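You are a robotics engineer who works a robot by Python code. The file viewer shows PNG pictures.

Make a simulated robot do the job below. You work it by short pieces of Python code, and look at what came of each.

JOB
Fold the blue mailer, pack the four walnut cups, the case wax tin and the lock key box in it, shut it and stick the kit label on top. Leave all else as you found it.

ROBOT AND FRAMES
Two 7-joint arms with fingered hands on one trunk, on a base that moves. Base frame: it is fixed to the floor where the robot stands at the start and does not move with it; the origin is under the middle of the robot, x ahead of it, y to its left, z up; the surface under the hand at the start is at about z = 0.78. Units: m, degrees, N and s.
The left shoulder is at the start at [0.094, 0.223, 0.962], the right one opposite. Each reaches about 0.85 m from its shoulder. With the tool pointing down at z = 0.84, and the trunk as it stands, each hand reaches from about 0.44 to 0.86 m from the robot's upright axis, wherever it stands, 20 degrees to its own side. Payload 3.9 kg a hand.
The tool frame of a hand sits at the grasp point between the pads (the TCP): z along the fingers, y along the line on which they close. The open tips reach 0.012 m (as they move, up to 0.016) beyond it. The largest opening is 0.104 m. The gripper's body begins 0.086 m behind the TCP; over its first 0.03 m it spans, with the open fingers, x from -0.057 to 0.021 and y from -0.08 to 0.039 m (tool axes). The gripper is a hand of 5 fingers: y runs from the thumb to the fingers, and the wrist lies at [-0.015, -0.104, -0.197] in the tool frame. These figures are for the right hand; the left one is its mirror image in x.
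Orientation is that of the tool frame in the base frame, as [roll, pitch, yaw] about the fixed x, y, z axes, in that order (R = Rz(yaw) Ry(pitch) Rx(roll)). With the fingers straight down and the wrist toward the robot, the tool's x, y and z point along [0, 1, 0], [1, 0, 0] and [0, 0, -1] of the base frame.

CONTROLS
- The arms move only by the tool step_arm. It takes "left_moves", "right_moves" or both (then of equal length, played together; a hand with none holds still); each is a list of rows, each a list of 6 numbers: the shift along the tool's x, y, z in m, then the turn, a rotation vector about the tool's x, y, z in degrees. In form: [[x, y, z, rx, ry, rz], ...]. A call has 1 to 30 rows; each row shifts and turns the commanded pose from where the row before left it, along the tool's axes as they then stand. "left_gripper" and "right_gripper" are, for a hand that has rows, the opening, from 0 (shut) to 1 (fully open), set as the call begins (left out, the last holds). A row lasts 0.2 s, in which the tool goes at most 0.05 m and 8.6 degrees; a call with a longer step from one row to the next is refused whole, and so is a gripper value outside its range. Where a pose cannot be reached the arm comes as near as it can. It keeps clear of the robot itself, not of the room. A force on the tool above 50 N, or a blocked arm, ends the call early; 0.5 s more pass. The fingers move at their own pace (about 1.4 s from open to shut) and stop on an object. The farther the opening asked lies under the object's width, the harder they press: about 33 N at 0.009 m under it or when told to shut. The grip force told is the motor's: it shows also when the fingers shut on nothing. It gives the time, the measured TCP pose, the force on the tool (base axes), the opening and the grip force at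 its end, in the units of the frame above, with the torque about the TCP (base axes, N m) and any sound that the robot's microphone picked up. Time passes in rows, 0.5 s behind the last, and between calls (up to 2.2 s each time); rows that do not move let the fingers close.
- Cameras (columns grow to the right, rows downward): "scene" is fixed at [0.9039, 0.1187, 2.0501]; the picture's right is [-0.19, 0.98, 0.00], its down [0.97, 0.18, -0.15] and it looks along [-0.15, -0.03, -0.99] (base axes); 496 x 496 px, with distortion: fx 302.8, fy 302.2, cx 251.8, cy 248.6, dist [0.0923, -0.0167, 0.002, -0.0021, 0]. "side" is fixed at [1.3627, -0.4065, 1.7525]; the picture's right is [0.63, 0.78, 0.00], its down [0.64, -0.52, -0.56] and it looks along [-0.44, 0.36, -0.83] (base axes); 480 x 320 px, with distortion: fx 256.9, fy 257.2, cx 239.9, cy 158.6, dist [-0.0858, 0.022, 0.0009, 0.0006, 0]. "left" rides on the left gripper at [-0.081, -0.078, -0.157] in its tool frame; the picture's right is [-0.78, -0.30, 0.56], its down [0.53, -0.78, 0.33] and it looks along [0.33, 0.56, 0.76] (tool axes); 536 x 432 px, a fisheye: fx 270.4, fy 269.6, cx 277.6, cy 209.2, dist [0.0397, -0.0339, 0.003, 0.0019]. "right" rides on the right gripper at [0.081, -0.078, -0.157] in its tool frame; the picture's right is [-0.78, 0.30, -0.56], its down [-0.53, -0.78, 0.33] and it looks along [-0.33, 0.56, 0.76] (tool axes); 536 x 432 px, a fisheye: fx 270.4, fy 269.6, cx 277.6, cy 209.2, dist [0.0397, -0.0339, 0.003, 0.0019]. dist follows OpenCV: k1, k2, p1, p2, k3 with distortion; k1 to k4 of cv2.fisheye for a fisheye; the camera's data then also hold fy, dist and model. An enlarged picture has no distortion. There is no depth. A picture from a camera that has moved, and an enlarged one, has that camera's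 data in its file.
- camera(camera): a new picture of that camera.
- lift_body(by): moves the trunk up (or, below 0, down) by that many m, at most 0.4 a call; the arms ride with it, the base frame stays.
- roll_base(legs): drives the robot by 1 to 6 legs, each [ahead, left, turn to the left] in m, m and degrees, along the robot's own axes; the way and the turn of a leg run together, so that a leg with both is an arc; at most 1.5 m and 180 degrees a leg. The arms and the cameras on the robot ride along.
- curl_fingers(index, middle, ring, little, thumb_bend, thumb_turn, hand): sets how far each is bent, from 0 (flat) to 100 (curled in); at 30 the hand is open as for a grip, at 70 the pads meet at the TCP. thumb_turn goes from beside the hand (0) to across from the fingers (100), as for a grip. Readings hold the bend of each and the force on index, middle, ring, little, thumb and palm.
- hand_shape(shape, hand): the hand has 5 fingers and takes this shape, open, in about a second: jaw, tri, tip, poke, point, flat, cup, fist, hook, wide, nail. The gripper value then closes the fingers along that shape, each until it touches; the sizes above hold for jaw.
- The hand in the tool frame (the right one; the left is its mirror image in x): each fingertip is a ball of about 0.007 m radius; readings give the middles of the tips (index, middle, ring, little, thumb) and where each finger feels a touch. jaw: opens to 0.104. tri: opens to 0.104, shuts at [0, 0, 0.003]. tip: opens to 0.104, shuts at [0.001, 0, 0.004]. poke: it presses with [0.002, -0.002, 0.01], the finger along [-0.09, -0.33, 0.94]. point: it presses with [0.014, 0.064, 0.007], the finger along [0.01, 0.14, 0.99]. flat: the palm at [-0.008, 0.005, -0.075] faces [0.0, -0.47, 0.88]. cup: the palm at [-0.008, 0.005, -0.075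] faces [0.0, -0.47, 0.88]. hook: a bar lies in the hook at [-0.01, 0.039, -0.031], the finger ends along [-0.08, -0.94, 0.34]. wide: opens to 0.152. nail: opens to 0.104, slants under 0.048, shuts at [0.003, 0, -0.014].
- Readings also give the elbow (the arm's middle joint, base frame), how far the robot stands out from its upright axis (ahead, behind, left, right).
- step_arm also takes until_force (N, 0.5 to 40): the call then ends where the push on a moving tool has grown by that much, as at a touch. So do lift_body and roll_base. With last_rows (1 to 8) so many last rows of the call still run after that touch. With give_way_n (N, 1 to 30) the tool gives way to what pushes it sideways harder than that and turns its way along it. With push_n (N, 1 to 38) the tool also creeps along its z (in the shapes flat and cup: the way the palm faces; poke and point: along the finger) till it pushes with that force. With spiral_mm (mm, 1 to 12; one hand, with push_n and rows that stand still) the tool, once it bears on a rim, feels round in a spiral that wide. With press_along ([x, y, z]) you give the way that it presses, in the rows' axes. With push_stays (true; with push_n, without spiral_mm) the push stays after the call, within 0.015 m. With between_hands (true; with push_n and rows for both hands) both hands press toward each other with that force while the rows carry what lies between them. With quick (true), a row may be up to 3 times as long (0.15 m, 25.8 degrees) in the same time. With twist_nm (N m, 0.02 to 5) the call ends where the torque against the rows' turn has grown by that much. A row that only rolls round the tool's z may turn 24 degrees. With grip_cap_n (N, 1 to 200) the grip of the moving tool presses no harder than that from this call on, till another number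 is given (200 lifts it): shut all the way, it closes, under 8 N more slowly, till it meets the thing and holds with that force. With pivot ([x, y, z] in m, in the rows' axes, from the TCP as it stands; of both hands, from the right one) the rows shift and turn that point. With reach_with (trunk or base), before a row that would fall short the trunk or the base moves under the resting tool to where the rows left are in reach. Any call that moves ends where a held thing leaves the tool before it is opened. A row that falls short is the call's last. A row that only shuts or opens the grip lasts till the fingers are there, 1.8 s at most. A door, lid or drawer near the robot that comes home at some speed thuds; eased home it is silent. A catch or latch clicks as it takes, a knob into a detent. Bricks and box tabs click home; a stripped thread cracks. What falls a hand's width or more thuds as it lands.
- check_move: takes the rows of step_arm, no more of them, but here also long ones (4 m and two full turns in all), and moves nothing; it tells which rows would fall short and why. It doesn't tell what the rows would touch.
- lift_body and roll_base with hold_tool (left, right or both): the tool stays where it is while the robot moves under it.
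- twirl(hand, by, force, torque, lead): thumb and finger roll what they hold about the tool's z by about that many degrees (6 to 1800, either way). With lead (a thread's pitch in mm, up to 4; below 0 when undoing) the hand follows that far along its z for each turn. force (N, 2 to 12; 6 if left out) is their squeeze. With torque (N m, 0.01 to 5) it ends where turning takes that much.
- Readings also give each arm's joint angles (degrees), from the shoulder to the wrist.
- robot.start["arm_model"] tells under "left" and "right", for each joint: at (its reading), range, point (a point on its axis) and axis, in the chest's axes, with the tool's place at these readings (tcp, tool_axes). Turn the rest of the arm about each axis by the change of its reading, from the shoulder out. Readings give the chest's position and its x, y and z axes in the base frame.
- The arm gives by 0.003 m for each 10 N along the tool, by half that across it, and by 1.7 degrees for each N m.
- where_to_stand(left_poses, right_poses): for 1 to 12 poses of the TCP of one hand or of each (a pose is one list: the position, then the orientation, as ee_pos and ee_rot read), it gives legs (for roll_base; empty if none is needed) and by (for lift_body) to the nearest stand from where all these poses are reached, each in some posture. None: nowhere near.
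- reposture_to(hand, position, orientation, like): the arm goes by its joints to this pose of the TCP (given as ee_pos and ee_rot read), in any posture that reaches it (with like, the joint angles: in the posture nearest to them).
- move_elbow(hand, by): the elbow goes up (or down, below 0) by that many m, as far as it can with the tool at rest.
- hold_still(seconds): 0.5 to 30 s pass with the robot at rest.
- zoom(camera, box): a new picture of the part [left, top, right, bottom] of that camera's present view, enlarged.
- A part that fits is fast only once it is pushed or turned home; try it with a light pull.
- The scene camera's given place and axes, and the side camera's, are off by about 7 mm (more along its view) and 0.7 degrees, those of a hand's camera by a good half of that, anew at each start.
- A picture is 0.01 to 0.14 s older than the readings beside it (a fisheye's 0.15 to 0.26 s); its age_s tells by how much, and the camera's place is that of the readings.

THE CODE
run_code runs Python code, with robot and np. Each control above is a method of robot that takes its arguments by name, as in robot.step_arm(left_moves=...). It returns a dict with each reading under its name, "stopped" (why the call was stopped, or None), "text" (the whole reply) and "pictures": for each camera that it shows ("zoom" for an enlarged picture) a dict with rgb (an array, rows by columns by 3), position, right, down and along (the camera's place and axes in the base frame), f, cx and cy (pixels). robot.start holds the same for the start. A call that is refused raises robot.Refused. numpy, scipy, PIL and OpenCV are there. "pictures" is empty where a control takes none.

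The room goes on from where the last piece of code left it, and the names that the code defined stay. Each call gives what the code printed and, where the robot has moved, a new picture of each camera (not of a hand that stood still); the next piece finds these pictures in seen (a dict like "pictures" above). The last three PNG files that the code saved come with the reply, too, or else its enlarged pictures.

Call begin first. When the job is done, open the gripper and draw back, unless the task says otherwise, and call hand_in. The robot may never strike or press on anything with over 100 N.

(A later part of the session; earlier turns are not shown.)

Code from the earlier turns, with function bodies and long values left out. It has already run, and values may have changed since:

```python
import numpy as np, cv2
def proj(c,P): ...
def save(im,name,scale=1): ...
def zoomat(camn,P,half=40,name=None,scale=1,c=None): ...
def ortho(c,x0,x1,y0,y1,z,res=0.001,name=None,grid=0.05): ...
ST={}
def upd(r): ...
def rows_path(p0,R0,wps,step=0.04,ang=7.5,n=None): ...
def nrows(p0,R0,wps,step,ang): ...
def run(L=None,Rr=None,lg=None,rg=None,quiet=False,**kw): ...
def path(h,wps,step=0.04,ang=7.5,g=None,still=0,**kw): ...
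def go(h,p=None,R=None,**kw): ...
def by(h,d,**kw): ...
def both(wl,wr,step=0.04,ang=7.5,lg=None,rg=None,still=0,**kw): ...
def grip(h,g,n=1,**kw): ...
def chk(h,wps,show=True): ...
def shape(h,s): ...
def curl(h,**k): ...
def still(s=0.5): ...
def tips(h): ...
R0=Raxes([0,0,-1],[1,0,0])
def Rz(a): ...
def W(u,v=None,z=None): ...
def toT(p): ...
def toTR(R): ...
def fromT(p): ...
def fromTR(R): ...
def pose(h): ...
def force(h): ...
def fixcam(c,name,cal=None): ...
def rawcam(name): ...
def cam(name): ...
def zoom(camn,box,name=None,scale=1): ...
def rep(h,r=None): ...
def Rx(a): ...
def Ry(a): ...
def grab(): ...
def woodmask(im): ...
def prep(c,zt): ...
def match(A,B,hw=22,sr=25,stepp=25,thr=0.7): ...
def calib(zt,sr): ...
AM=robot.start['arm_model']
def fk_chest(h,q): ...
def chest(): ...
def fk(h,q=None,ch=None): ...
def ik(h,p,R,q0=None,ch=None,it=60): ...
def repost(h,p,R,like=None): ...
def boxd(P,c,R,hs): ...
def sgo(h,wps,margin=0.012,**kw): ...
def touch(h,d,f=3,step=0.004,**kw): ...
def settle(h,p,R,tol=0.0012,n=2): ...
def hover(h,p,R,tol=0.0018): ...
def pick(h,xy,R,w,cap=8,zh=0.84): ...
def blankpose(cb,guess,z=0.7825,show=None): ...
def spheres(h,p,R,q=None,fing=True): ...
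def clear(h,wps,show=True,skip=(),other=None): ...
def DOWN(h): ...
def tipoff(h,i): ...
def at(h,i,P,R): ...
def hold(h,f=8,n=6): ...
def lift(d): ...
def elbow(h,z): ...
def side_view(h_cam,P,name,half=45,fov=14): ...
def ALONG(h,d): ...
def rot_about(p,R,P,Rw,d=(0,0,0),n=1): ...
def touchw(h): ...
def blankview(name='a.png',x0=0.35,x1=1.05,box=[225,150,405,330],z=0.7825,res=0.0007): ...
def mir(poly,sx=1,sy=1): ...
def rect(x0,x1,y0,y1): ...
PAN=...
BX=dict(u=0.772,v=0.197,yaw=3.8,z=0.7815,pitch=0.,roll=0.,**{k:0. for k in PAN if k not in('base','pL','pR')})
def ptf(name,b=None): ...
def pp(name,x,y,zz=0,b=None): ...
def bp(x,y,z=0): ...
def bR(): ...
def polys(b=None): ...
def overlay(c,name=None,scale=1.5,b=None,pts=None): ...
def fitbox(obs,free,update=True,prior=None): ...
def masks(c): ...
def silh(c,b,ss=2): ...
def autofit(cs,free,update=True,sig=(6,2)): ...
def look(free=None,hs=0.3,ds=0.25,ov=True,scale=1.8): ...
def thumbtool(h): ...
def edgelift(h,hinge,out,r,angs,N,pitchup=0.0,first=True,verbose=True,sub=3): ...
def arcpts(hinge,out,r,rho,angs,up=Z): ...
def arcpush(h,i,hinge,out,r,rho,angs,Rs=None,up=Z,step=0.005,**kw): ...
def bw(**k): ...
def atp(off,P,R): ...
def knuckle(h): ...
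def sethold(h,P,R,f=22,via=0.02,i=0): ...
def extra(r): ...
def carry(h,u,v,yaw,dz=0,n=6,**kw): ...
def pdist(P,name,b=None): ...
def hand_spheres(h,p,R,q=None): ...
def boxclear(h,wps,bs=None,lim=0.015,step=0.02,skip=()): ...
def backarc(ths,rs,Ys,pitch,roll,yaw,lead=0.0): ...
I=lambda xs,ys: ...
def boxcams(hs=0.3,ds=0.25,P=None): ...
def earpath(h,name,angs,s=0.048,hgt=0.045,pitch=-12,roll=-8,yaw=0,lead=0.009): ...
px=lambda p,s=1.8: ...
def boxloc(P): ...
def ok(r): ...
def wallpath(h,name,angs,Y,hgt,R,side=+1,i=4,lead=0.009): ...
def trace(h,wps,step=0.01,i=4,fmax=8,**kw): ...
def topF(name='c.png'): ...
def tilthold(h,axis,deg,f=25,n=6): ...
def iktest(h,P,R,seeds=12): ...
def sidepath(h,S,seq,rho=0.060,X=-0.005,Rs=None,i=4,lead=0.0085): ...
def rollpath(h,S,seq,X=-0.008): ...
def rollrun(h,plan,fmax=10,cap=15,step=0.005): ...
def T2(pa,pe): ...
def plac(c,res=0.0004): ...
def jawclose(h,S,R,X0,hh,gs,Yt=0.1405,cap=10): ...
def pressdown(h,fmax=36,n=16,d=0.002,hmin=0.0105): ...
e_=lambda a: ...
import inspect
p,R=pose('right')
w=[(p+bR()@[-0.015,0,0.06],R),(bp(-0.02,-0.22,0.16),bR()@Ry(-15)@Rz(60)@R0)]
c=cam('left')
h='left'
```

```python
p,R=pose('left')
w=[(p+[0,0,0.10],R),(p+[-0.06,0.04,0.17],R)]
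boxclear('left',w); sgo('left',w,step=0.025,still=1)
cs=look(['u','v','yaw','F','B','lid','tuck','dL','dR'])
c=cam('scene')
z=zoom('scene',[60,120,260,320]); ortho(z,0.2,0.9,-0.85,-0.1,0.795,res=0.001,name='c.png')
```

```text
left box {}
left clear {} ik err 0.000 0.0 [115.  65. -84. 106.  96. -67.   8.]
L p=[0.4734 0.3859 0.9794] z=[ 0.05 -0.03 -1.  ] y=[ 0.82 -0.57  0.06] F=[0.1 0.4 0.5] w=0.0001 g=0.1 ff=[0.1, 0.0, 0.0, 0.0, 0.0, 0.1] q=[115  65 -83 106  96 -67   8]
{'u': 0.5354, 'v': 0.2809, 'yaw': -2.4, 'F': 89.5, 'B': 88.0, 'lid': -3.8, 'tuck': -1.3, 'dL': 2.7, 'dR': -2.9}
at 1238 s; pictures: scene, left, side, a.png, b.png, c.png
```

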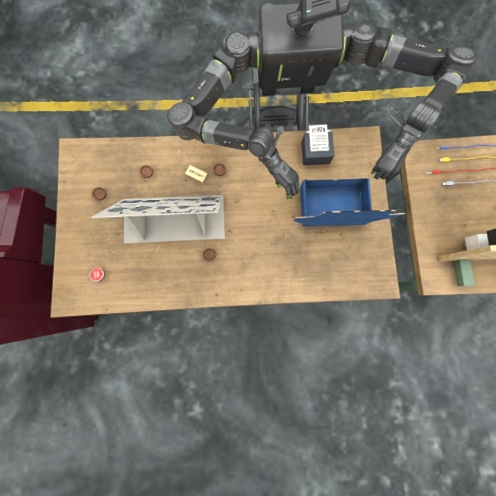

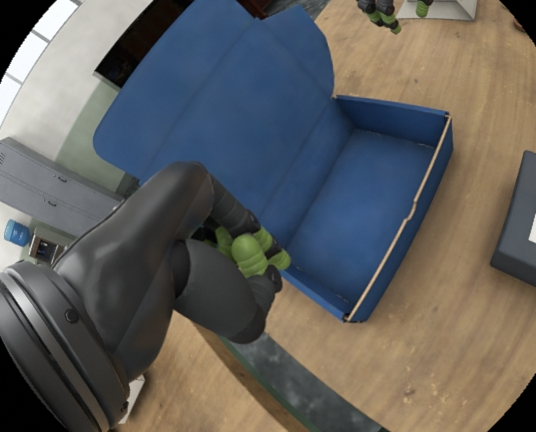

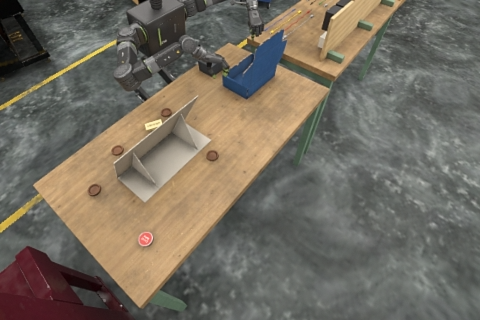

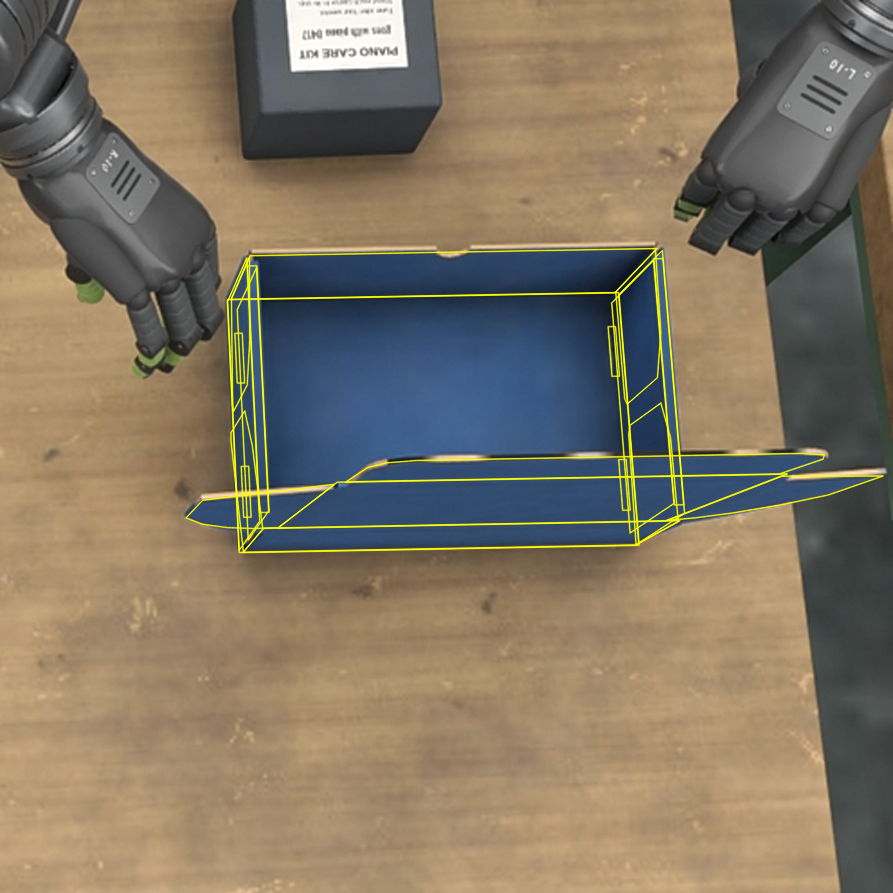

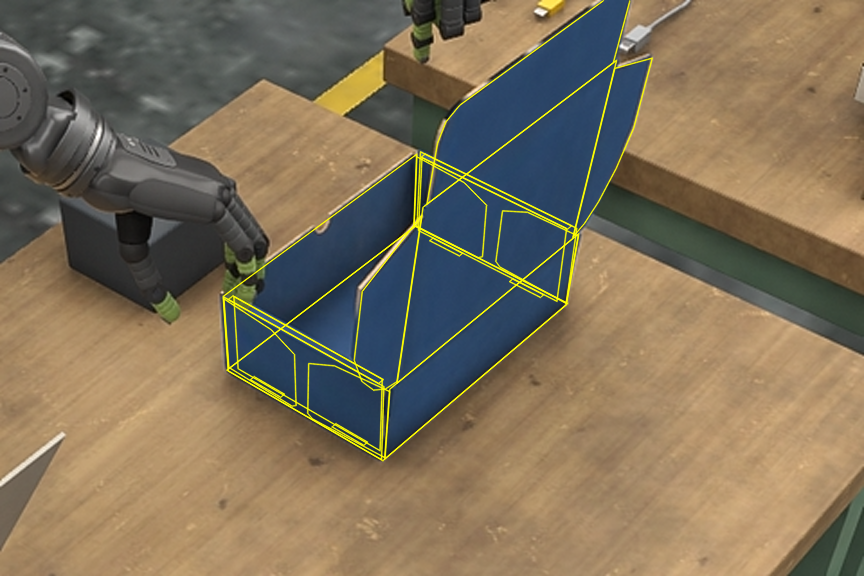

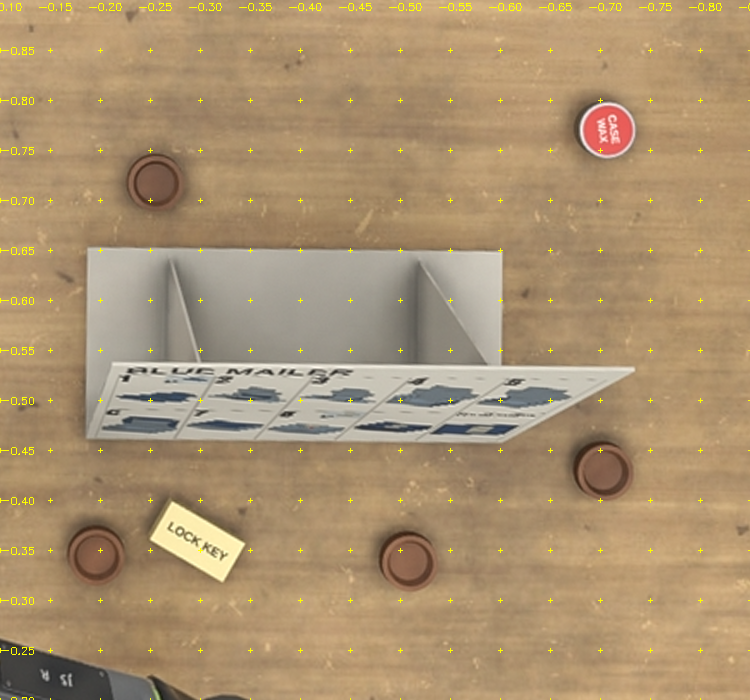

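```python
print(type(plac), type(topF))
import os
print([f for f in os.listdir('.') if f.endswith('.png')])
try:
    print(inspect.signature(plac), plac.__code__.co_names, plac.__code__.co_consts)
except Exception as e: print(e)
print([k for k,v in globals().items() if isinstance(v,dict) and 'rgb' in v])
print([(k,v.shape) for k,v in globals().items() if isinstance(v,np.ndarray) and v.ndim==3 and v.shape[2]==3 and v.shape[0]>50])
```

```text
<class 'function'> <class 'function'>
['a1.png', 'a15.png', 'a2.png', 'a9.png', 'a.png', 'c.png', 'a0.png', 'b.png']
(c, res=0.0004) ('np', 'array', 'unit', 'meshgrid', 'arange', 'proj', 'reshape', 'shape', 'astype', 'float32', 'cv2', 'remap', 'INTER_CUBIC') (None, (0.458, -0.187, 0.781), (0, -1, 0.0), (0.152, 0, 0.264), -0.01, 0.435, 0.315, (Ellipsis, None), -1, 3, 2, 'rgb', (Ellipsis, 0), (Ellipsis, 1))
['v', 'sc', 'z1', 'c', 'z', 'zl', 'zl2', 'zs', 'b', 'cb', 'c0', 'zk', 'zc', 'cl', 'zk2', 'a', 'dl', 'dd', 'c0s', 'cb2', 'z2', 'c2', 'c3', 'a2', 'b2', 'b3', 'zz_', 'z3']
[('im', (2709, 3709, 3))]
at 1238 s; pictures: none, as the robot has not moved
```

```python
print({k:v for k,v in ST.items() if not k.startswith(('left_','right_'))})
items=dict(A=(0.346,-0.196),K=(0.359,-0.299),B=(0.339,-0.508),C=(0.43,-0.703),D=(0.717,-0.255),T=(0.77,-0.705))
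for k,(u,v) in items.items():
    for yaw in (-60,-45,-30,0):
        q,e1,e2=ik('right',[u,v,0.79],Rz(yaw)@R0,it=150); print(k,yaw,q.round(),round(e1,3),round(e2,1))
print(AM['right']['range'])
```

```text
{'stopped': None, 't': 1238.4, 'trunk travel left (down, up)': [-0.164, 0.228], 'robot x, y, heading': [-0.0816, 0.1214, 13.3], 'stands out': [0.609, 0.427, 0.582, 0.496], 'chest position': [-0.0559, 0.1264, 1.0459], 'chest axes': [[0.9565, 0.2263, -0.1842], [-0.2304, 0.9731, -0.0007], [0.1791, 0.0431, 0.9829]], 'arm_model': {'left': {'at': [120.8, 47.99, -51.83, 126.5, 89.01, -115.3, 73.06], 'range': [[-66.0, 170.0], [-23.0, 147.0], [-147.0, 147.0], [2.0, 144.0], [-164.0, 164.0], [-115.0, 115.0], [-172.0, 172.0]], 'point': [[0.0373, 0.1534, 0.0001], [0.0373, 0.2229, 0.0001], [0.0937, 0.2959, 0.0339], [0.2289, 0.4558, 0.1295], [0.2216, 0.3777, 0.1897], [0.1816, 0.1999, 0.2848], [0.2264, 0.1999, 0.2529]], 'axis': [[0.0, -1.0, -0.0002], [-0.5144, -0.0002, 0.8576], [-0.5739, -0.743, -0.3444], [0.7982, -0.4135, -0.4381], [0.1942, 0.865, -0.4626], [-0.5564, -0.2913, -0.7782], [-0.8134, -0.0002, 0.5817]], 'slides': [False, False, False, False, False, False, False], 'tcp': [0.3404, 0.1849, 0.1279], 'tool_axes': [[-0.0001, 1.0, 0.0002], [0.9541, 0.0, 0.2995], [0.2995, 0.0002, -0.9541]]}, 'right': {'at': [113.33, 38.95, -50.15, 110.61, -107.21, 115.01, -120.58], 'range': [[-66.0, 170.0], [-23.0, 147.0], [-147.0, 147.0], [2.0, 144.0], [-164.0, 164.0], [-115.0, 115.0], [-172.0, 172.0]], 'point': [[0.0373, -0.1537, 0.0], [0.0373, -0.2232, 0.0], [0.1074, -0.285, 0.0305], [0.2747, -0.4172, 0.1171], [0.282, -0.3493, 0.1885], [0.2664, -0.1889, 0.3163], [0.3112, -0.1889, 0.2843]], 'axis': [[0.0, -1.0, -0.0002], [0.3985, 0.0002, -0.9172], [0.7133, -0.6287, 0.3098], [-0.6754, -0.4985,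 0.5435], [-0.0758, 0.78, 0.6212], [-0.5008, 0.5089, -0.7001], [0.8134, 0.0002, -0.5817]], 'slides': [False, False, False, False, False, False, False], 'tcp': [0.4252, -0.1739, 0.1594], 'tool_axes': [[-0.0001, 1.0, 0.0002], [0.9541, 0.0001, 0.2996], [0.2996, 0.0002, -0.9541]]}}, "right joints allow a turn about the tool's z of": [160.0, -170.0], "left joints allow a turn about the tool's z of": [160.0, -180.0], 'right hand out of reach, approached as far as the arm can': "row 1 (row 1: the arm can't take that pose from this posture; short by 0.0 m and 3.0 degrees)", 'left hand out of reach, approached as far as the arm can': 'row 3 (row 3: the arm is stretched; short by 0.003 m and 1.0 degrees)', 'stopped in row 10 (right hand)': "the force on the tool changed by as much as was asked; the commanded pose now lies on the row's line, as far along as the tool got", 'stopped in row 9 (right hand)': "the force on the tool changed by as much as was asked; the commanded pose now lies on the row's line, as far along as the tool got", 'stopped in row 9 (left hand)': "the force on the tool changed by as much as was asked; the commanded pose now lies on the row's line, as far along as the tool got", 'stopped in row 12 (left hand)': "the force on the tool changed by as much as was asked; the commanded pose now lies on the row's line, as far along as the tool got", 'stopped in row 12 (right hand)': "the force on the tool changed by as much as was asked; the commanded pose now lies on the row's line, as far along as the tool got", 'stopped in row 8 (right hand)': "the force on the tool changed by as much as was asked; the commanded pose now lies on the row's line, as far along as the tool got", 'stopped in row 13 (right hand)': "the force on the tool changed by as much as was asked; the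 commanded pose now lies on the row's line, as far along as the tool got", 'stopped in row 7 (right hand)': "the force on the tool changed by as much as was asked; the commanded pose now lies on the row's line, as far along as the tool got", 'stopped in row 6 (right hand)': "the force on the tool changed by as much as was asked; the commanded pose now lies on the row's line, as far along as the tool got", 'stopped in row 17 (right hand)': "the force on the tool changed by as much as was asked; the commanded pose now lies on the row's line, as far along as the tool got", 'stopped in row 16 (right hand)': "the force on the tool changed by as much as was asked; the commanded pose now lies on the row's line, as far along as the tool got", 'stopped in row 8 (left hand)': "the force on the tool changed by as much as was asked; the commanded pose now lies on the row's line, as far along as the tool got", 'stopped in row 11 (left hand)': "the force on the tool changed by as much as was asked; the commanded pose now lies on the row's line, as far along as the tool got", 'stopped in row 13 (left hand)': "the force on the tool changed by as much as was asked; the commanded pose now lies on the row's line, as far along as the tool got", 'stopped in row 19 (right hand)': "the force on the tool changed by as much as was asked; the commanded pose now lies on the row's line, as far along as the tool got", 'stopped in row 4 (right hand)': "the force on the tool changed by as much as was asked; the commanded pose now lies on the row's line, as far along as the tool got", 'stopped in row 7 (left hand)': "the force on the tool changed by as much as was asked; the commanded pose now lies on the row's line, as far along as the tool got", 'heard': 'click, click', 'stopped in row 5 (right hand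)': 'the held thing left the tool; the commanded pose is now the measured one', 'stopped in row 2 (right hand)': 'the held thing left the tool; the commanded pose is now the measured one'}
A -60 [  79.   68.  -78.  136.   48. -111.  121.] 0.0 0.0
A -45 [  80.   74.  -80.  139.   44. -100.  107.] 0.0 0.0
A -30 [ 80.  81. -81. 140.  42. -86.  93.] 0.0 0.0
A 0 [ 79.  91. -82. 138.  50. -58.  58.] 0.0 0.0
K -60 [ 81.  84. -80. 128.  47. -93. 105.] 0.0 0.0
K -45 [ 80.  89. -81. 129.  45. -81.  92.] 0.0 0.0
K -30 [ 80.  94. -82. 129.  47. -67.  76.] 0.0 0.0
K 0 [ 80. 100. -82. 123.  66. -44.  34.] 0.0 0.0
B -60 [ 82. 100. -84. 101.  54. -63.  74.] 0.0 0.0
B -45 [ 82. 103. -85. 100.  61. -52.  57.] 0.0 0.0
B -30 [ 82. 104. -86.  97.  73. -43.  33.] 0.0 0.0
B 0 [ 84. 103. -88.  85. 111. -42. -27.] 0.0 0.0
C -60 [ 90.  60. -75.   7.  77. -48.  10.] 0.007 0.9
C -45 [ 89.  62. -74.   7.  91. -48. -13.] 0.012 1.4
C -30 [ 89.  64. -74.   7. 104. -51. -34.] 0.021 2.6
C 0 [ 79.  68. -41.  14.  92. -64. -64.] 0.054 5.8
D -60 [ 95.  11. -75.   7.  43. -66.  64.] 0.012 1.5
D -45 [ 95.  13. -75.   7.  49. -59.  47.] 0.0 0.1
D -30 [ 93.  24. -76.  26.  55. -57.  38.] 0.0 0.0
D 0 [ 93.  23. -71.  14.  81. -51. -13.] 0.0 0.0
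T -60 [  91.   39. -102.    2.   85.  -34.   36.] 0.202 15.1
T -45 [ 91.  40. -97.   2.  94. -31.  14.] 0.201 14.7
T -30 [ 90.  41. -84.   2.  96. -31. -11.] 0.204 15.1
T 0 [ 90.  44. -64.   3.  99. -39. -53.] 0.219 18.6
[[-66.0, 170.0], [-23.0, 147.0], [-147.0, 147.0], [2.0, 144.0], [-164.0, 164.0], [-115.0, 115.0], [-172.0, 172.0]]
at 1238 s; pictures: none, as the robot has not moved
```

```python
h='right'
shape(h,'tri')
w=[(np.array([0.43,-0.04,0.95]),Rz(20)@R0),(np.array([0.346,-0.196,0.90]),Rz(-15)@R0)]
clear(h,w); chk(h,w)
sgo(h,w,step=0.035,g=0.76,still=2)
c=cam('right'); 
save(plac(c),'a.png')
z=zoomat('right',[0.346,-0.196,0.79],90,'b.png',1.2,c=c)
print(ST['right_fingertips'])
```

```text
right clear {} ik err 0.000 0.0 [ 99.  86. -74. 140.  67. -85.  68.]
every row is in reach
right fingertips at the last pose, as now bent (base frame): [[0.439, -0.104, 0.9], [0.438, -0.122, 0.899], [0.372, -0.136, 0.957], [0.371, -0.147, 0.962], [0.322, -0.11, 0.901]]
right clear {} ik err 0.000 0.0 [ 99.  86. -74. 140.  67. -85.  68.]
R p=[ 0.344  -0.1948  0.9036] z=[-0.01 -0.   -1.  ] y=[ 0.97 -0.26 -0.01] F=[-0.   0.3 -0.6] w=0.0819 g=0.1 ff=[0.0, 0.1, 0.1, 0.0, 0.0, 0.0] q=[ 97  86 -71 140  68 -87  68]
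[[0.0086, 0.0476, 0.0029], [-0.0092, 0.0463, 0.0034], [-0.0254, -0.0074, -0.0545], [-0.0374, -0.0078, -0.0624], [0.0003, -0.0461, 0.0026]]
at 1243 s; pictures: scene, right, side, a.png, b.png
```

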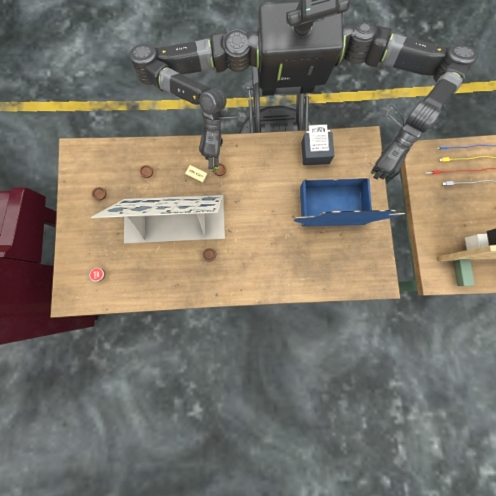

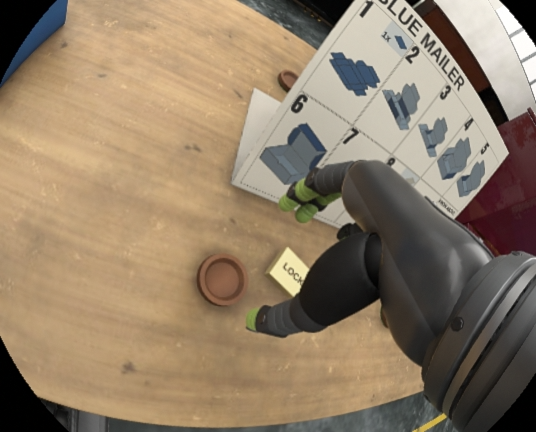

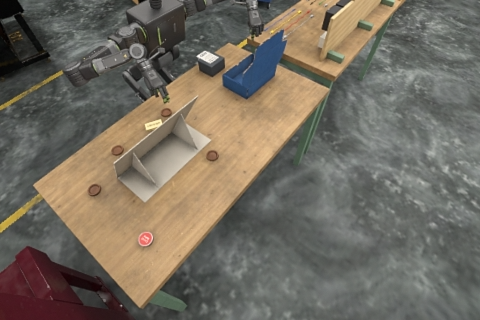

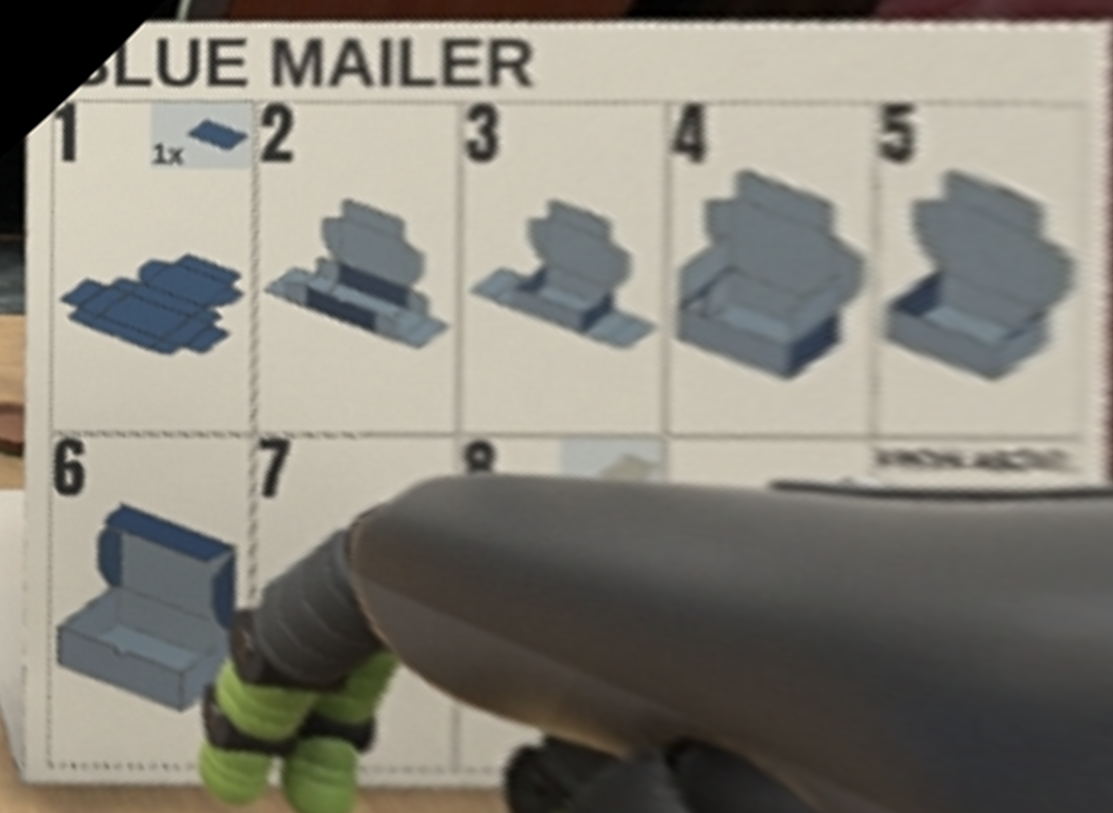

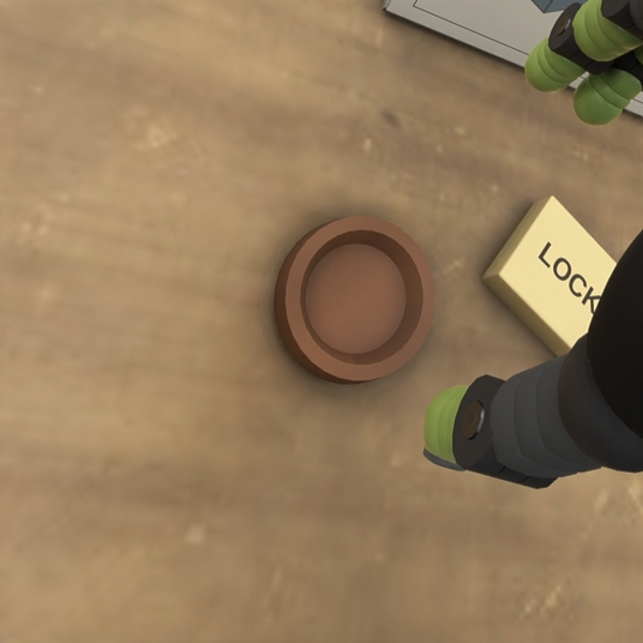

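```python
src='''
def cupmask(c,kind='cup'):
    im=cv2.GaussianBlur(c['rgb'].astype(np.float32),(0,0),1.0); r,g,b=im[...,0],im[...,1],im[...,2]
    if kind=='cup': return (g/np.maximum(r,1)<0.715)&(r>35)
    hsv=cv2.cvtColor(c['rgb'],cv2.COLOR_RGB2HSV)
    return (g/np.maximum(r,1)<0.6)|((hsv[...,1]<45)&(hsv[...,2]>60))
def cylpts(x,z0):
    t=np.linspace(0,2*np.pi,48,endpoint=False); C=np.c_[x[0]+x[2]*np.cos(t),x[1]+x[2]*np.sin(t)]
    return np.c_[C,np.full(48,z0)],np.c_[C,np.full(48,z0+x[3])]
def cylsil(c,x,z0,ss=2):
    H,W=c['rgb'].shape[:2]; im=np.zeros((H*ss,W*ss),np.uint8)
    q=np.round(((proj(c,np.concatenate(cylpts(x,z0)))+0.5)*ss-0.5)*16).astype(np.int32)
    cv2.fillConvexPoly(im,cv2.convexHull(q),255,cv2.LINE_8,4)
    return cv2.resize(im,(W,H),interpolation=cv2.INTER_AREA).astype(np.float32)/255
def fitcup(cs,xy,r=0.0275,hh=0.015,z0=0.78,free=(0,1),kind='cup',name='b.png'):
    x=np.array([xy[0],xy[1],r,hh]); M=[cupmask(c,kind).astype(np.float32) for c in cs]; free=list(free)
    for sg,mg in((10,0.014),(3,0.006)):
        Wt=[cylsil(c,x+[0,0,mg,mg*0.3],z0) for c in cs]
        def res(x): return np.concatenate([cv2.GaussianBlur((cylsil(c,x,z0)-m)*w,(0,0),sg)[::2,::2].ravel() for c,m,w in zip(cs,M,Wt)])
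        for it in range(8):
            r0=res(x); J=np.stack([(res(x+0.0007*np.eye(4)[k])-res(x-0.0007*np.eye(4)[k]))/2 for k in free],1)
            d=np.clip(-np.linalg.lstsq(J,r0,rcond=None)[0],-8,8); x[free]+=d*0.0007
            if abs(d).max()<0.1: break
    im=cs[0]['rgb'].copy()
    for P in cylpts(x,z0): cv2.polylines(im,[np.round(proj(cs[0],P)*16).astype(np.int32)],True,(255,255,0),1,cv2.LINE_AA,4)
    if name: save(im,name)
    print('fit',x); return x
'''
open('lib10.py','w').write(src); exec(src)
x=fitcup([z],(0.346,-0.196),free=(0,1,2))
zs=zoomat('side',[0.346,-0.196,0.79],25); zc=zoomat('scene',[0.346,-0.196,0.79],25)
x2=fitcup([zs,z,zc],x[:2],free=(0,1,2,3),name='a.png')
```

```text
fit [ 0.3395 -0.1947  0.0265  0.015 ]
fit [ 0.3411 -0.1955  0.0274  0.007 ]
at 1243 s; pictures: b.png, a.png
```

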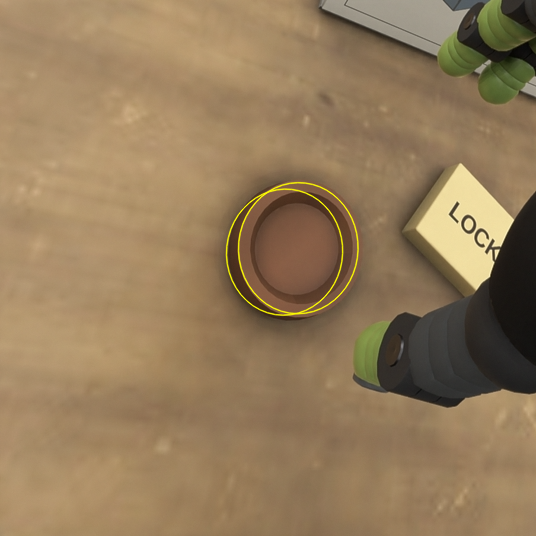

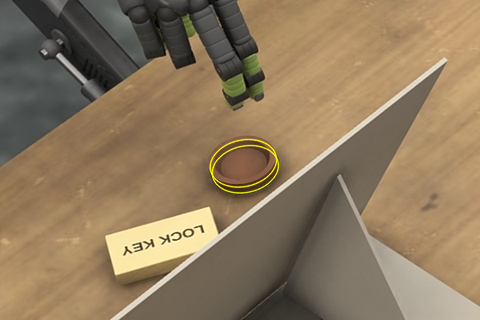

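```python
pick(h,(0.342,-0.195),Rz(-15)@R0,0.055,cap=9)
```

```text
R p=[ 0.3404 -0.1945  0.8046] z=[-0. -0. -1.] y=[ 0.97 -0.26 -0.  ] F=[-0.2 -0.7 -0.7] w=0.0818 g=0.0 ff=[0.0, 0.1, 0.0, 0.0, 0.0, 0.0] q=[ 82  88 -81 142  46 -74  76]
   STOPPED: stopped in row 10 (right hand): the force on the tool changed by as much as was asked; the commanded pose now lies on the row's line, as far along as the tool got
touch [ 0.3428 -0.195   0.7925] [0.7868 0.7885 0.8496 0.8571 0.7884]
   STOPPED: stopped in row 1 (right hand): the held thing left the tool; the commanded pose is now the measured one
R p=[ 0.3428 -0.1953  0.7924] z=[-0. -0. -1.] y=[ 0.97 -0.26 -0.  ] F=[-0.2 -0.1  0.8] w=0.0506 g=8.8 ff=[2.7, 4.1, 0.0, 0.1, 6.7, 0.1] q=[ 80  87 -82 141  43 -72  77]
[0.7883 0.7895 0.8544 0.8622 0.7896]
R p=[ 0.3418 -0.1967  0.8422] z=[-0. -0. -1.] y=[ 0.97 -0.26 -0.  ] F=[ 0.6  0.4 -0.8] w=0.0491 g=9.2 ff=[2.8, 4.8, 0.0, 0.0, 7.7, 0.1] q=[ 86  88 -75 142  54 -78  72]
[[0.0081, 0.0321, 0.0042], [-0.0099, 0.0312, 0.0038], [-0.0252, -0.0034, -0.0655], [-0.0365, -0.0045, -0.0709], [0.0, -0.0324, 0.0023]]
at 1250 s; pictures: scene, right, side
```

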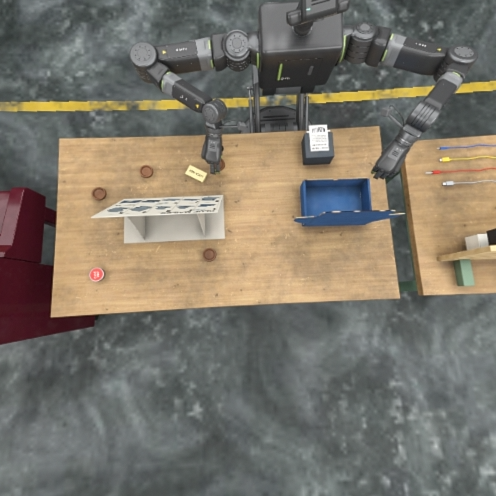

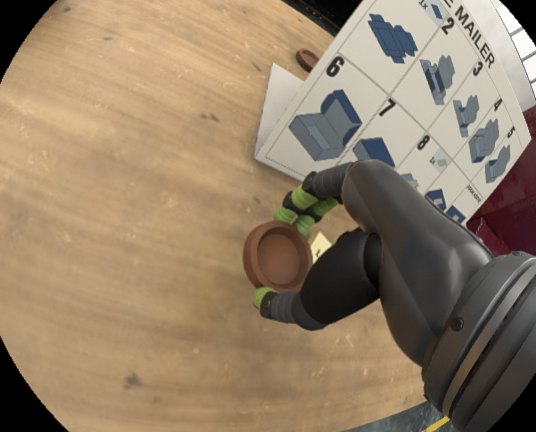

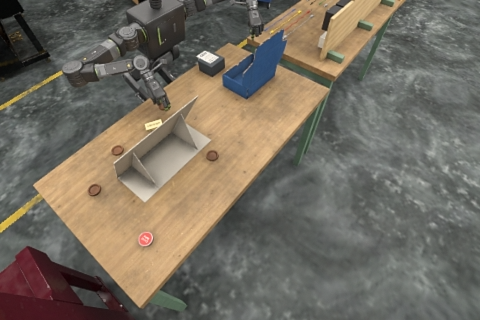

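```python
def handbox(h,p,R,q=None,b=None,skip=('base',),grow=0.006):
    S_=hand_spheres(h,p,R,q); P=np.array([s[0] for s in S_]); rr=np.array([s[1] for s in S_]); best=(9,'')
    for k in PAN:
        if k in skip or k[0] in 'pe': continue
        d=pdist(P,k,b)-rr; i=d.argmin()
        if d[i]<best[0]: best=(round(float(d[i]),4),k+':'+S_[i][2])
    return best
for X,Y in [(0.05,0.06),(0.04,0.06),(0.03,0.06),(0.05,0),(0.04,0),(0.05,-0.06),(0.04,-0.06),(-0.02,0.072),(-0.02,-0.072)]:
    out=[]
    for yaw in (0,20,40,60,75,90,105):
        R=bR()@Rz(yaw)@R0; p=bp(X,Y,0.0135); q,e1,e2=ik(h,p,R,it=100)
        d=handbox(h,p,R,q); out.append('%d:%.3f%s'%(yaw,d[0],'!' if e1>0.002 else ''))
    print(X,Y,out)
```

```text
0.05 0.06 ['0:-0.010!', '20:-0.007', '40:-0.012', '60:-0.016', '75:-0.016!', '90:-0.022!', '105:-0.048!']
0.04 0.06 ['0:-0.010!', '20:-0.007', '40:-0.006', '60:-0.007', '75:-0.006!', '90:-0.012!', '105:-0.038!']
0.03 0.06 ['0:-0.003!', '20:-0.003', '40:0.004', '60:0.003', '75:0.004!', '90:-0.002!', '105:-0.028!']
0.05 0 ['0:-0.010', '20:-0.007', '40:-0.012', '60:-0.016', '75:-0.016', '90:-0.022!', '105:-0.048!']
0.04 0 ['0:-0.010', '20:-0.007', '40:-0.006', '60:-0.007', '75:-0.006', '90:-0.012!', '105:-0.038!']
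0.05 -0.06 ['0:-0.010', '20:-0.007', '40:-0.012', '60:-0.016', '75:-0.016', '90:-0.020', '105:-0.046!']
0.04 -0.06 ['0:-0.010', '20:-0.007', '40:-0.006', '60:-0.007', '75:-0.006', '90:-0.010', '105:-0.037!']
-0.02 0.072 ['0:0.011!', '20:0.014', '40:0.005', '60:-0.004', '75:-0.006', '90:-0.008', '105:-0.008!']
-0.02 -0.072 ['0:0.004', '20:0.011', '40:0.013', '60:0.003', '75:-0.001', '90:-0.003', '105:-0.001']
at 1250 s; pictures: none, as the robot has not moved
```

```python
src='''
def place(h,X,Y,yaw,pre=(),zc=0.0125,dw=0.014,zup=0.925,f=2.0):
    R=bR()@Rz(yaw)@R0; P=bp(X,Y,0); 
    w=list(pre)+[(np.r_[P[:2],zup],R),(np.r_[P[:2],0.783+zc+0.012],R)]
    m=clear(h,w); bc=boxclear(h,w,skip=('base',),lim=0.012); assert m>0.008 and min([v[0] for v in bc.values()]+[1])>0.002
    ok(path(h,w[:-1],step=0.03,still=2,quiet=True)); hover(h,*w[-2],tol=0.003)
    ok(path(h,w[-1:],step=0.015,still=2,quiet=True)); hover(h,*w[-1]); rep(h)
    r=touch(h,[0,0,-0.022],f=f,step=0.002,quiet=True); print('down',boxloc(pose(h)[0]),boxloc(tips(h))[[0,1,4],2],force(h))
    assert boxloc(pose(h)[0])[2]<zc+0.005
    g=(ST[h+'_grip_width']+dw)/0.104
    grip(h,g,n=5); by(h,[0,0,0.03],step=0.006,quiet=True); go(h,np.r_[P[:2],zup],R,step=0.025,still=1)
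'''
open('lib10.py','a').write(src); exec(src)
by(h,[0,0,0.08],step=0.025,quiet=True)
place(h,0.002,0.06,25,pre=[(np.array([0.46,0.05,0.935]),Rz(15)@R0)])
```

```text
right clear {'arm': (-0.016, 'cam-palm')} ik err 0.000 0.0 [ 92. -15. -84.  54.  51. -67.  51.]
right box {}
Traceback (most recent call last):
  File "code186", line 16, in <module>
    place(h,0.002,0.06,25,pre=[(np.array([0.46,0.05,0.935]),Rz(15)@R0)])
    ~~~~~^^^^^^^^^^^^^^^^^^^^^^^^^^^^^^^^^^^^^^^^^^^^^^^^^^^^^^^^^^^^^^^
AssertionError
at 1251 s; pictures: scene, right, side
```

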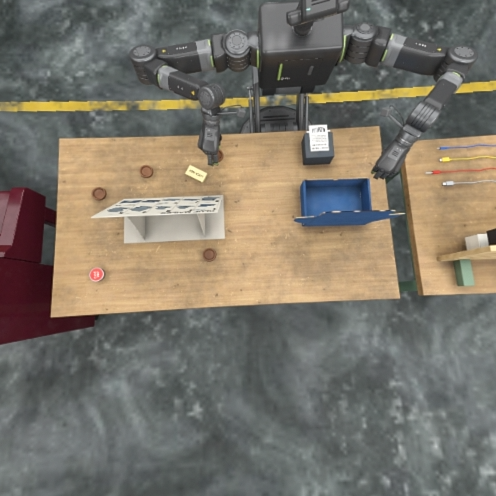

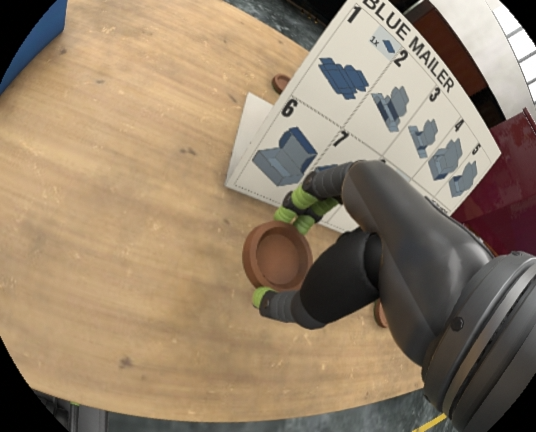

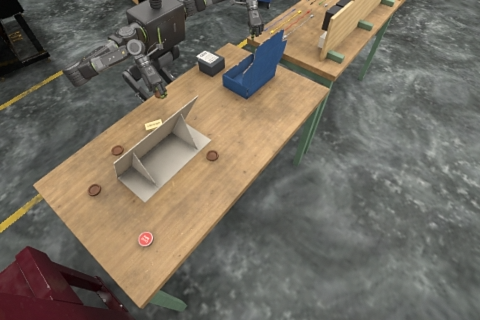

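```python
sgo('left',[(np.array([0.40,0.53,0.98]),Rz(-10)@R0)],step=0.035,still=1); print(ST['left_elbow'] if 'left_elbow' in ST else '')
place(h,0.002,0.06,25,pre=[(np.array([0.46,0.05,0.935]),Rz(15)@R0)])
```

```text
left clear {} ik err 0.000 0.0 [119.  86. -83. 113.  90. -78.  19.]
L p=[0.4016 0.5285 0.9795] z=[ 0.  0. -1.] y=[ 0.98 -0.18  0.  ] F=[-0.1  0.  -0.3] w=0.0001 g=0.1 ff=[0.1, 0.0, 0.0, 0.1, 0.0, 0.0] q=[116  86 -80 114  90 -78  18]
[-0.1087, 0.6769, 1.0545]
right clear {} ik err 0.000 0.0 [ 92. -14. -84.  55.  51. -67.  51.]
right box {}
R p=[0.5402 0.3416 0.8066] z=[ 0. -0. -1.] y=[0.92 0.38 0.  ] F=[-0.7  0.5 -0.7] w=0.0479 g=9.4 ff=[3.1, 5.4, 0.1, 0.0, 8.2, 0.1] q=[ 97 -14 -92  56  57 -64  55]
   STOPPED: stopped in row 8 (right hand): the force on the tool changed by as much as was asked; the commanded pose now lies on the row's line, as far along as the tool got
down [0.0016 0.0617 0.0133] [0.0091 0.0114 0.0111] [ 0.5839 -0.138  -0.4   ]
R p=[0.5397 0.3424 0.7947] z=[ 0. -0. -1.] y=[0.92 0.38 0.  ] F=[ 0.1 -0.2  0.3] w=0.0621 g=0.0 ff=[0.0, 0.1, 0.1, 0.1, 0.0, 0.0] q=[ 95 -14 -92  56  56 -63  55]
R p=[0.5417 0.3399 0.9225] z=[ 0. -0. -1.] y=[0.92 0.38 0.  ] F=[0.5 0.3 0.7] w=0.0625 g=0.0 ff=[0.0, 0.1, 0.1, 0.0, 0.0, 0.0] q=[108 -14 -85  54  66 -72  49]
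at 1269 s; pictures: scene, right, left, side
```

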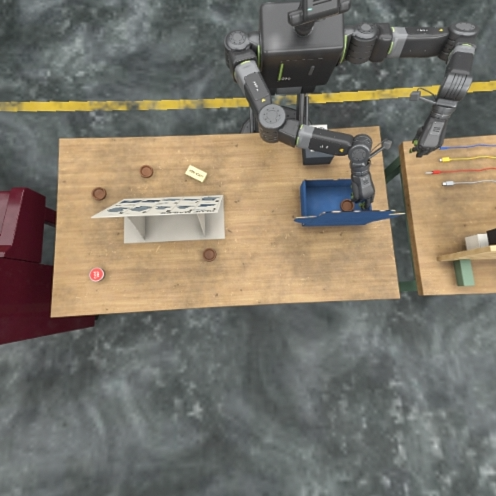

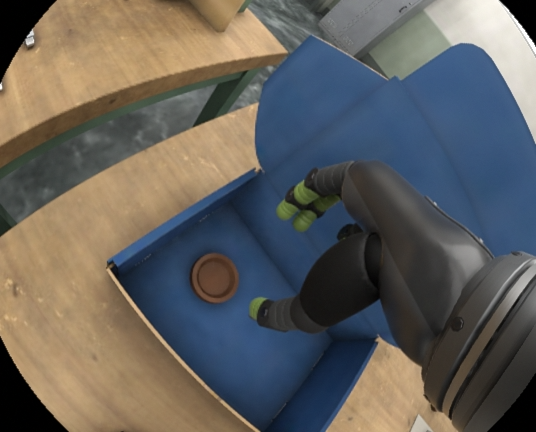

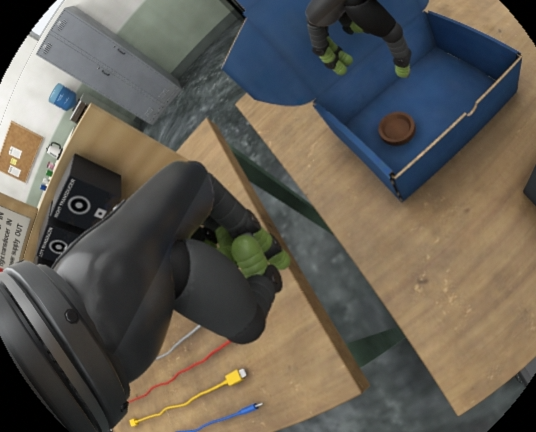

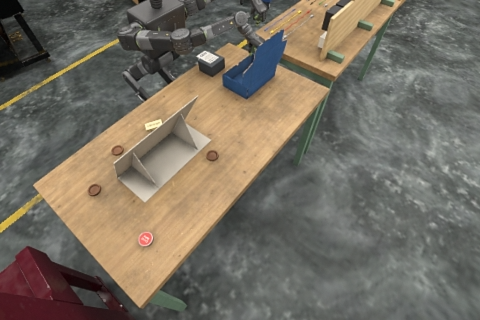

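```python
def findcup(h,xy,kind='cup',half=80,**kw):
    c=cam(h); z=zoomat(h,[xy[0],xy[1],0.79],half,c=c); return fitcup([z],xy,r=0.0265,kind=kind,**kw)
RB=Rz(-35)@R0
w=[(np.array([0.46,0.05,0.935]),Rz(15)@R0),(np.array([0.36,-0.22,0.92]),Rz(-20)@R0),(np.array([0.339,-0.508,0.865]),RB)]
boxclear(h,w); sgo(h,w,step=0.04,g=0.76,still=2)
x=findcup(h,(0.339,-0.508))
```

```text
right box {}
right clear {} ik err 0.000 0.0 [104. 105. -89.  99.  71. -63.  33.]
R p=[ 0.3428 -0.508   0.8629] z=[-0.  0. -1.] y=[ 0.82 -0.57 -0.  ] F=[-0.4 -0.  -0.1] w=0.0780 g=0.1 ff=[0.0, 0.0, 0.0, 0.0, 0.0, 0.1] q=[100 104 -86  98  72 -62  33]
fit [ 0.3348 -0.5093  0.0265  0.015 ]
at 1275 s; pictures: scene, right, side, b.png
```

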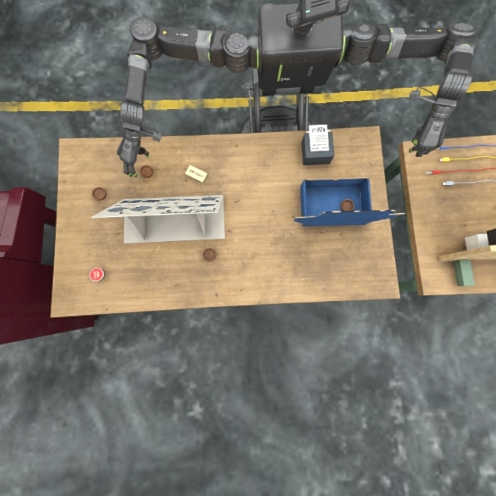

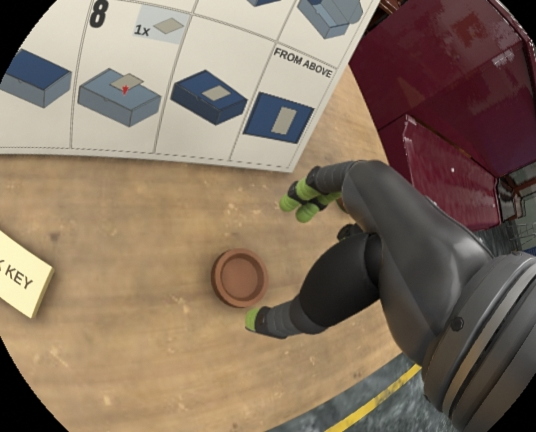

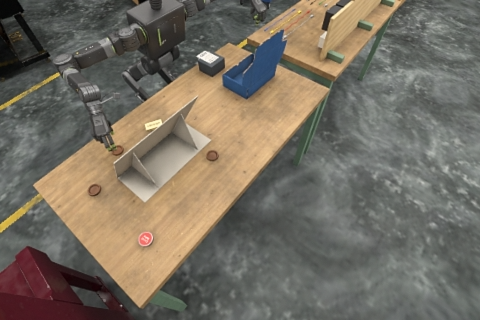

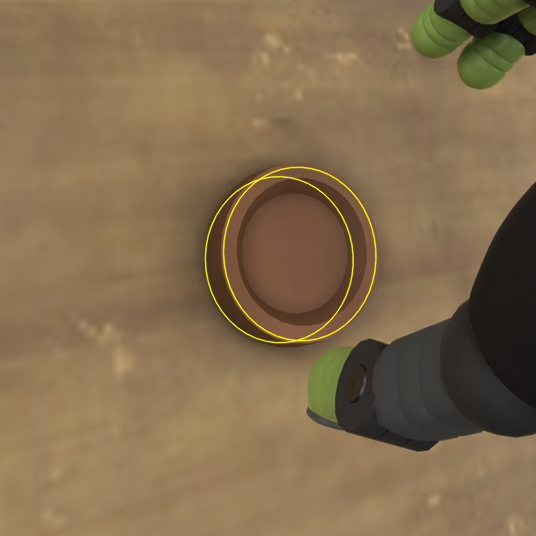

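```python
zl=zoom('right',[160,30,340,175]); im=plac(zl,res=0.0002); print(im.shape)
H,W=im.shape[:2]; save(im[int(H*0.53):,int(W*0.58):],'a.png')
PLZ=zl
pick(h,x[:2],RB,0.055,cap=9)
```

```text
(1625, 2225, 3)
R p=[ 0.3357 -0.5102  0.8048] z=[-0.   -0.01 -1.  ] y=[ 0.82 -0.57  0.  ] F=[-0.5 -0.9 -0.5] w=0.0780 g=0.1 ff=[0.0, 0.1, 0.0, 0.0, 0.1, 0.0] q=[ 99 105 -95  99  67 -52  38]
   STOPPED: stopped in row 9 (right hand): the force on the tool changed by as much as was asked; the commanded pose now lies on the row's line, as far along as the tool got
touch [ 0.3359 -0.5095  0.7921] [0.7879 0.7884 0.8477 0.8539 0.7891]
R p=[ 0.3359 -0.5098  0.7919] z=[-0.   -0.01 -1.  ] y=[ 0.82 -0.57  0.  ] F=[-0.1 -0.1  2.1] w=0.0514 g=0.0 ff=[2.1, 0.7, 0.1, 0.1, 1.4, 0.0] q=[ 98 105 -97  99  66 -50  39]
[0.7881 0.7878 0.8475 0.8538 0.7894]
R p=[ 0.3356 -0.5091  0.8408] z=[-0.   -0.01 -1.  ] y=[ 0.82 -0.57  0.  ] F=[ 0.1 -0.2 -0.3] w=0.0472 g=9.0 ff=[4.3, 4.6, 0.0, 0.1, 8.8, 0.0] q=[ 99 106 -89 100  70 -58  35]
[[0.0092, 0.0286, 0.0037], [-0.0098, 0.0311, 0.0037], [-0.0241, -0.0056, -0.0644], [-0.037, -0.0071, -0.069], [-0.0001, -0.0333, 0.0031]]
at 1283 s; pictures: scene, right, side, a.png
```

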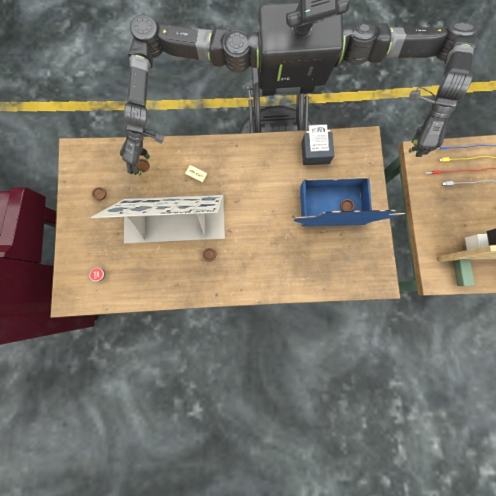

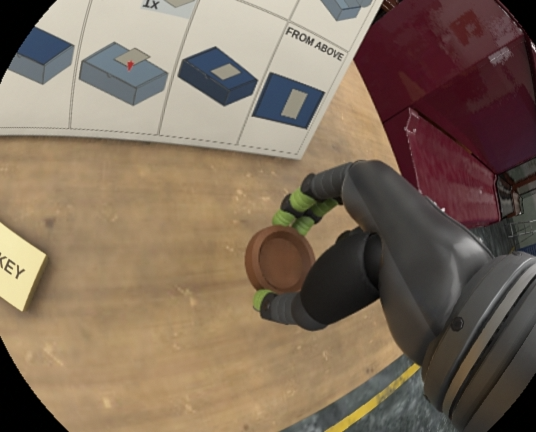

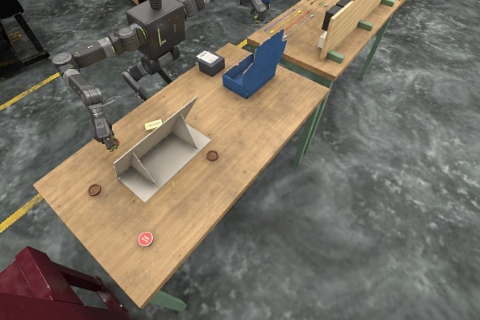

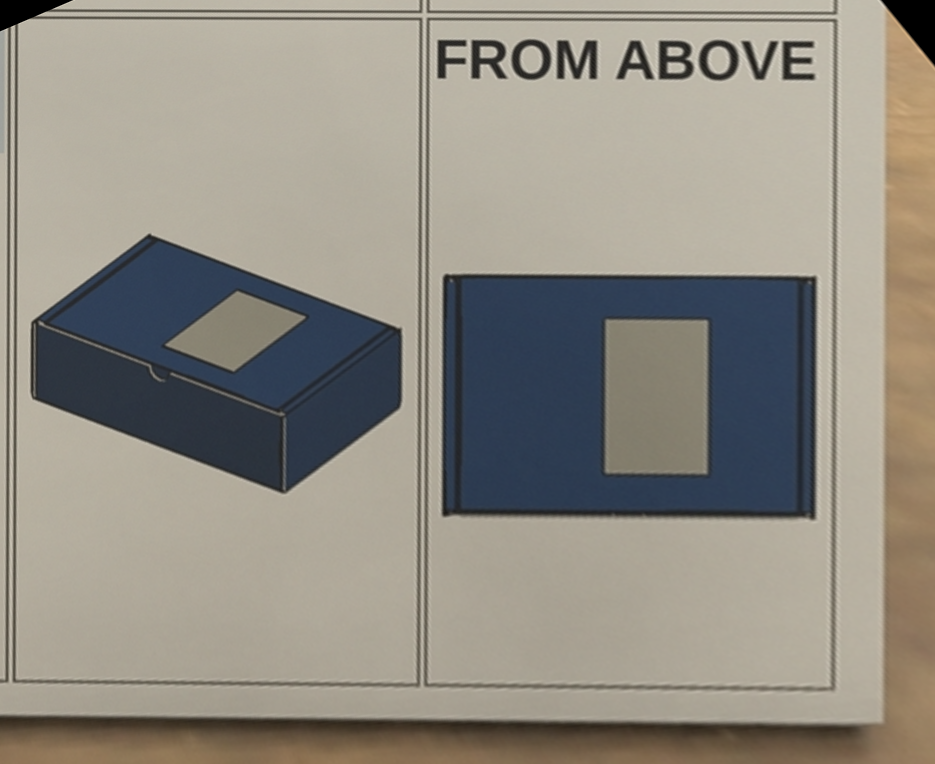

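```python
PRE=[(np.array([0.36,-0.22,0.92]),Rz(-20)@R0),(np.array([0.46,0.05,0.935]),Rz(15)@R0)]
place(h,0.002,-0.002,20,pre=PRE)
```

```text
right clear {} ik err 0.000 0.0 [ 96.  -3. -90.  69.  54. -69.  62.]
right box {}
R p=[0.5384 0.2777 0.8075] z=[ 0.01  0.01 -1.  ] y=[0.96 0.29 0.01] F=[ 0.  -0.4  0.5] w=0.0470 g=9.3 ff=[4.2, 4.5, 0.0, 0.1, 8.7, 0.0] q=[ 99  -2 -94  72  56 -67  65]
   STOPPED: stopped in row 8 (right hand): the force on the tool changed by as much as was asked; the commanded pose now lies on the row's line, as far along as the tool got
down [ 0.0017 -0.0025  0.0144] [0.011  0.0109 0.011 ] [-0.9166 -0.3999  2.3   ]
R p=[0.5375 0.278  0.7956] z=[ 0.   -0.01 -1.  ] y=[ 0.96  0.3  -0.  ] F=[0.1 0.5 1.1] w=0.0623 g=0.1 ff=[0.1, 0.2, 0.0, 0.1, 0.0, 0.0] q=[ 98  -3 -94  71  55 -67  65]
R p=[0.5371 0.2788 0.9246] z=[ 0.  0. -1.] y=[0.95 0.3  0.  ] F=[-0.7  0.2  0.1] w=0.0619 g=0.0 ff=[0.1, 0.0, 0.2, 0.0, 0.0, 0.1] q=[108  -3 -85  70  65 -76  58]
at 1300 s; pictures: scene, right, side
```

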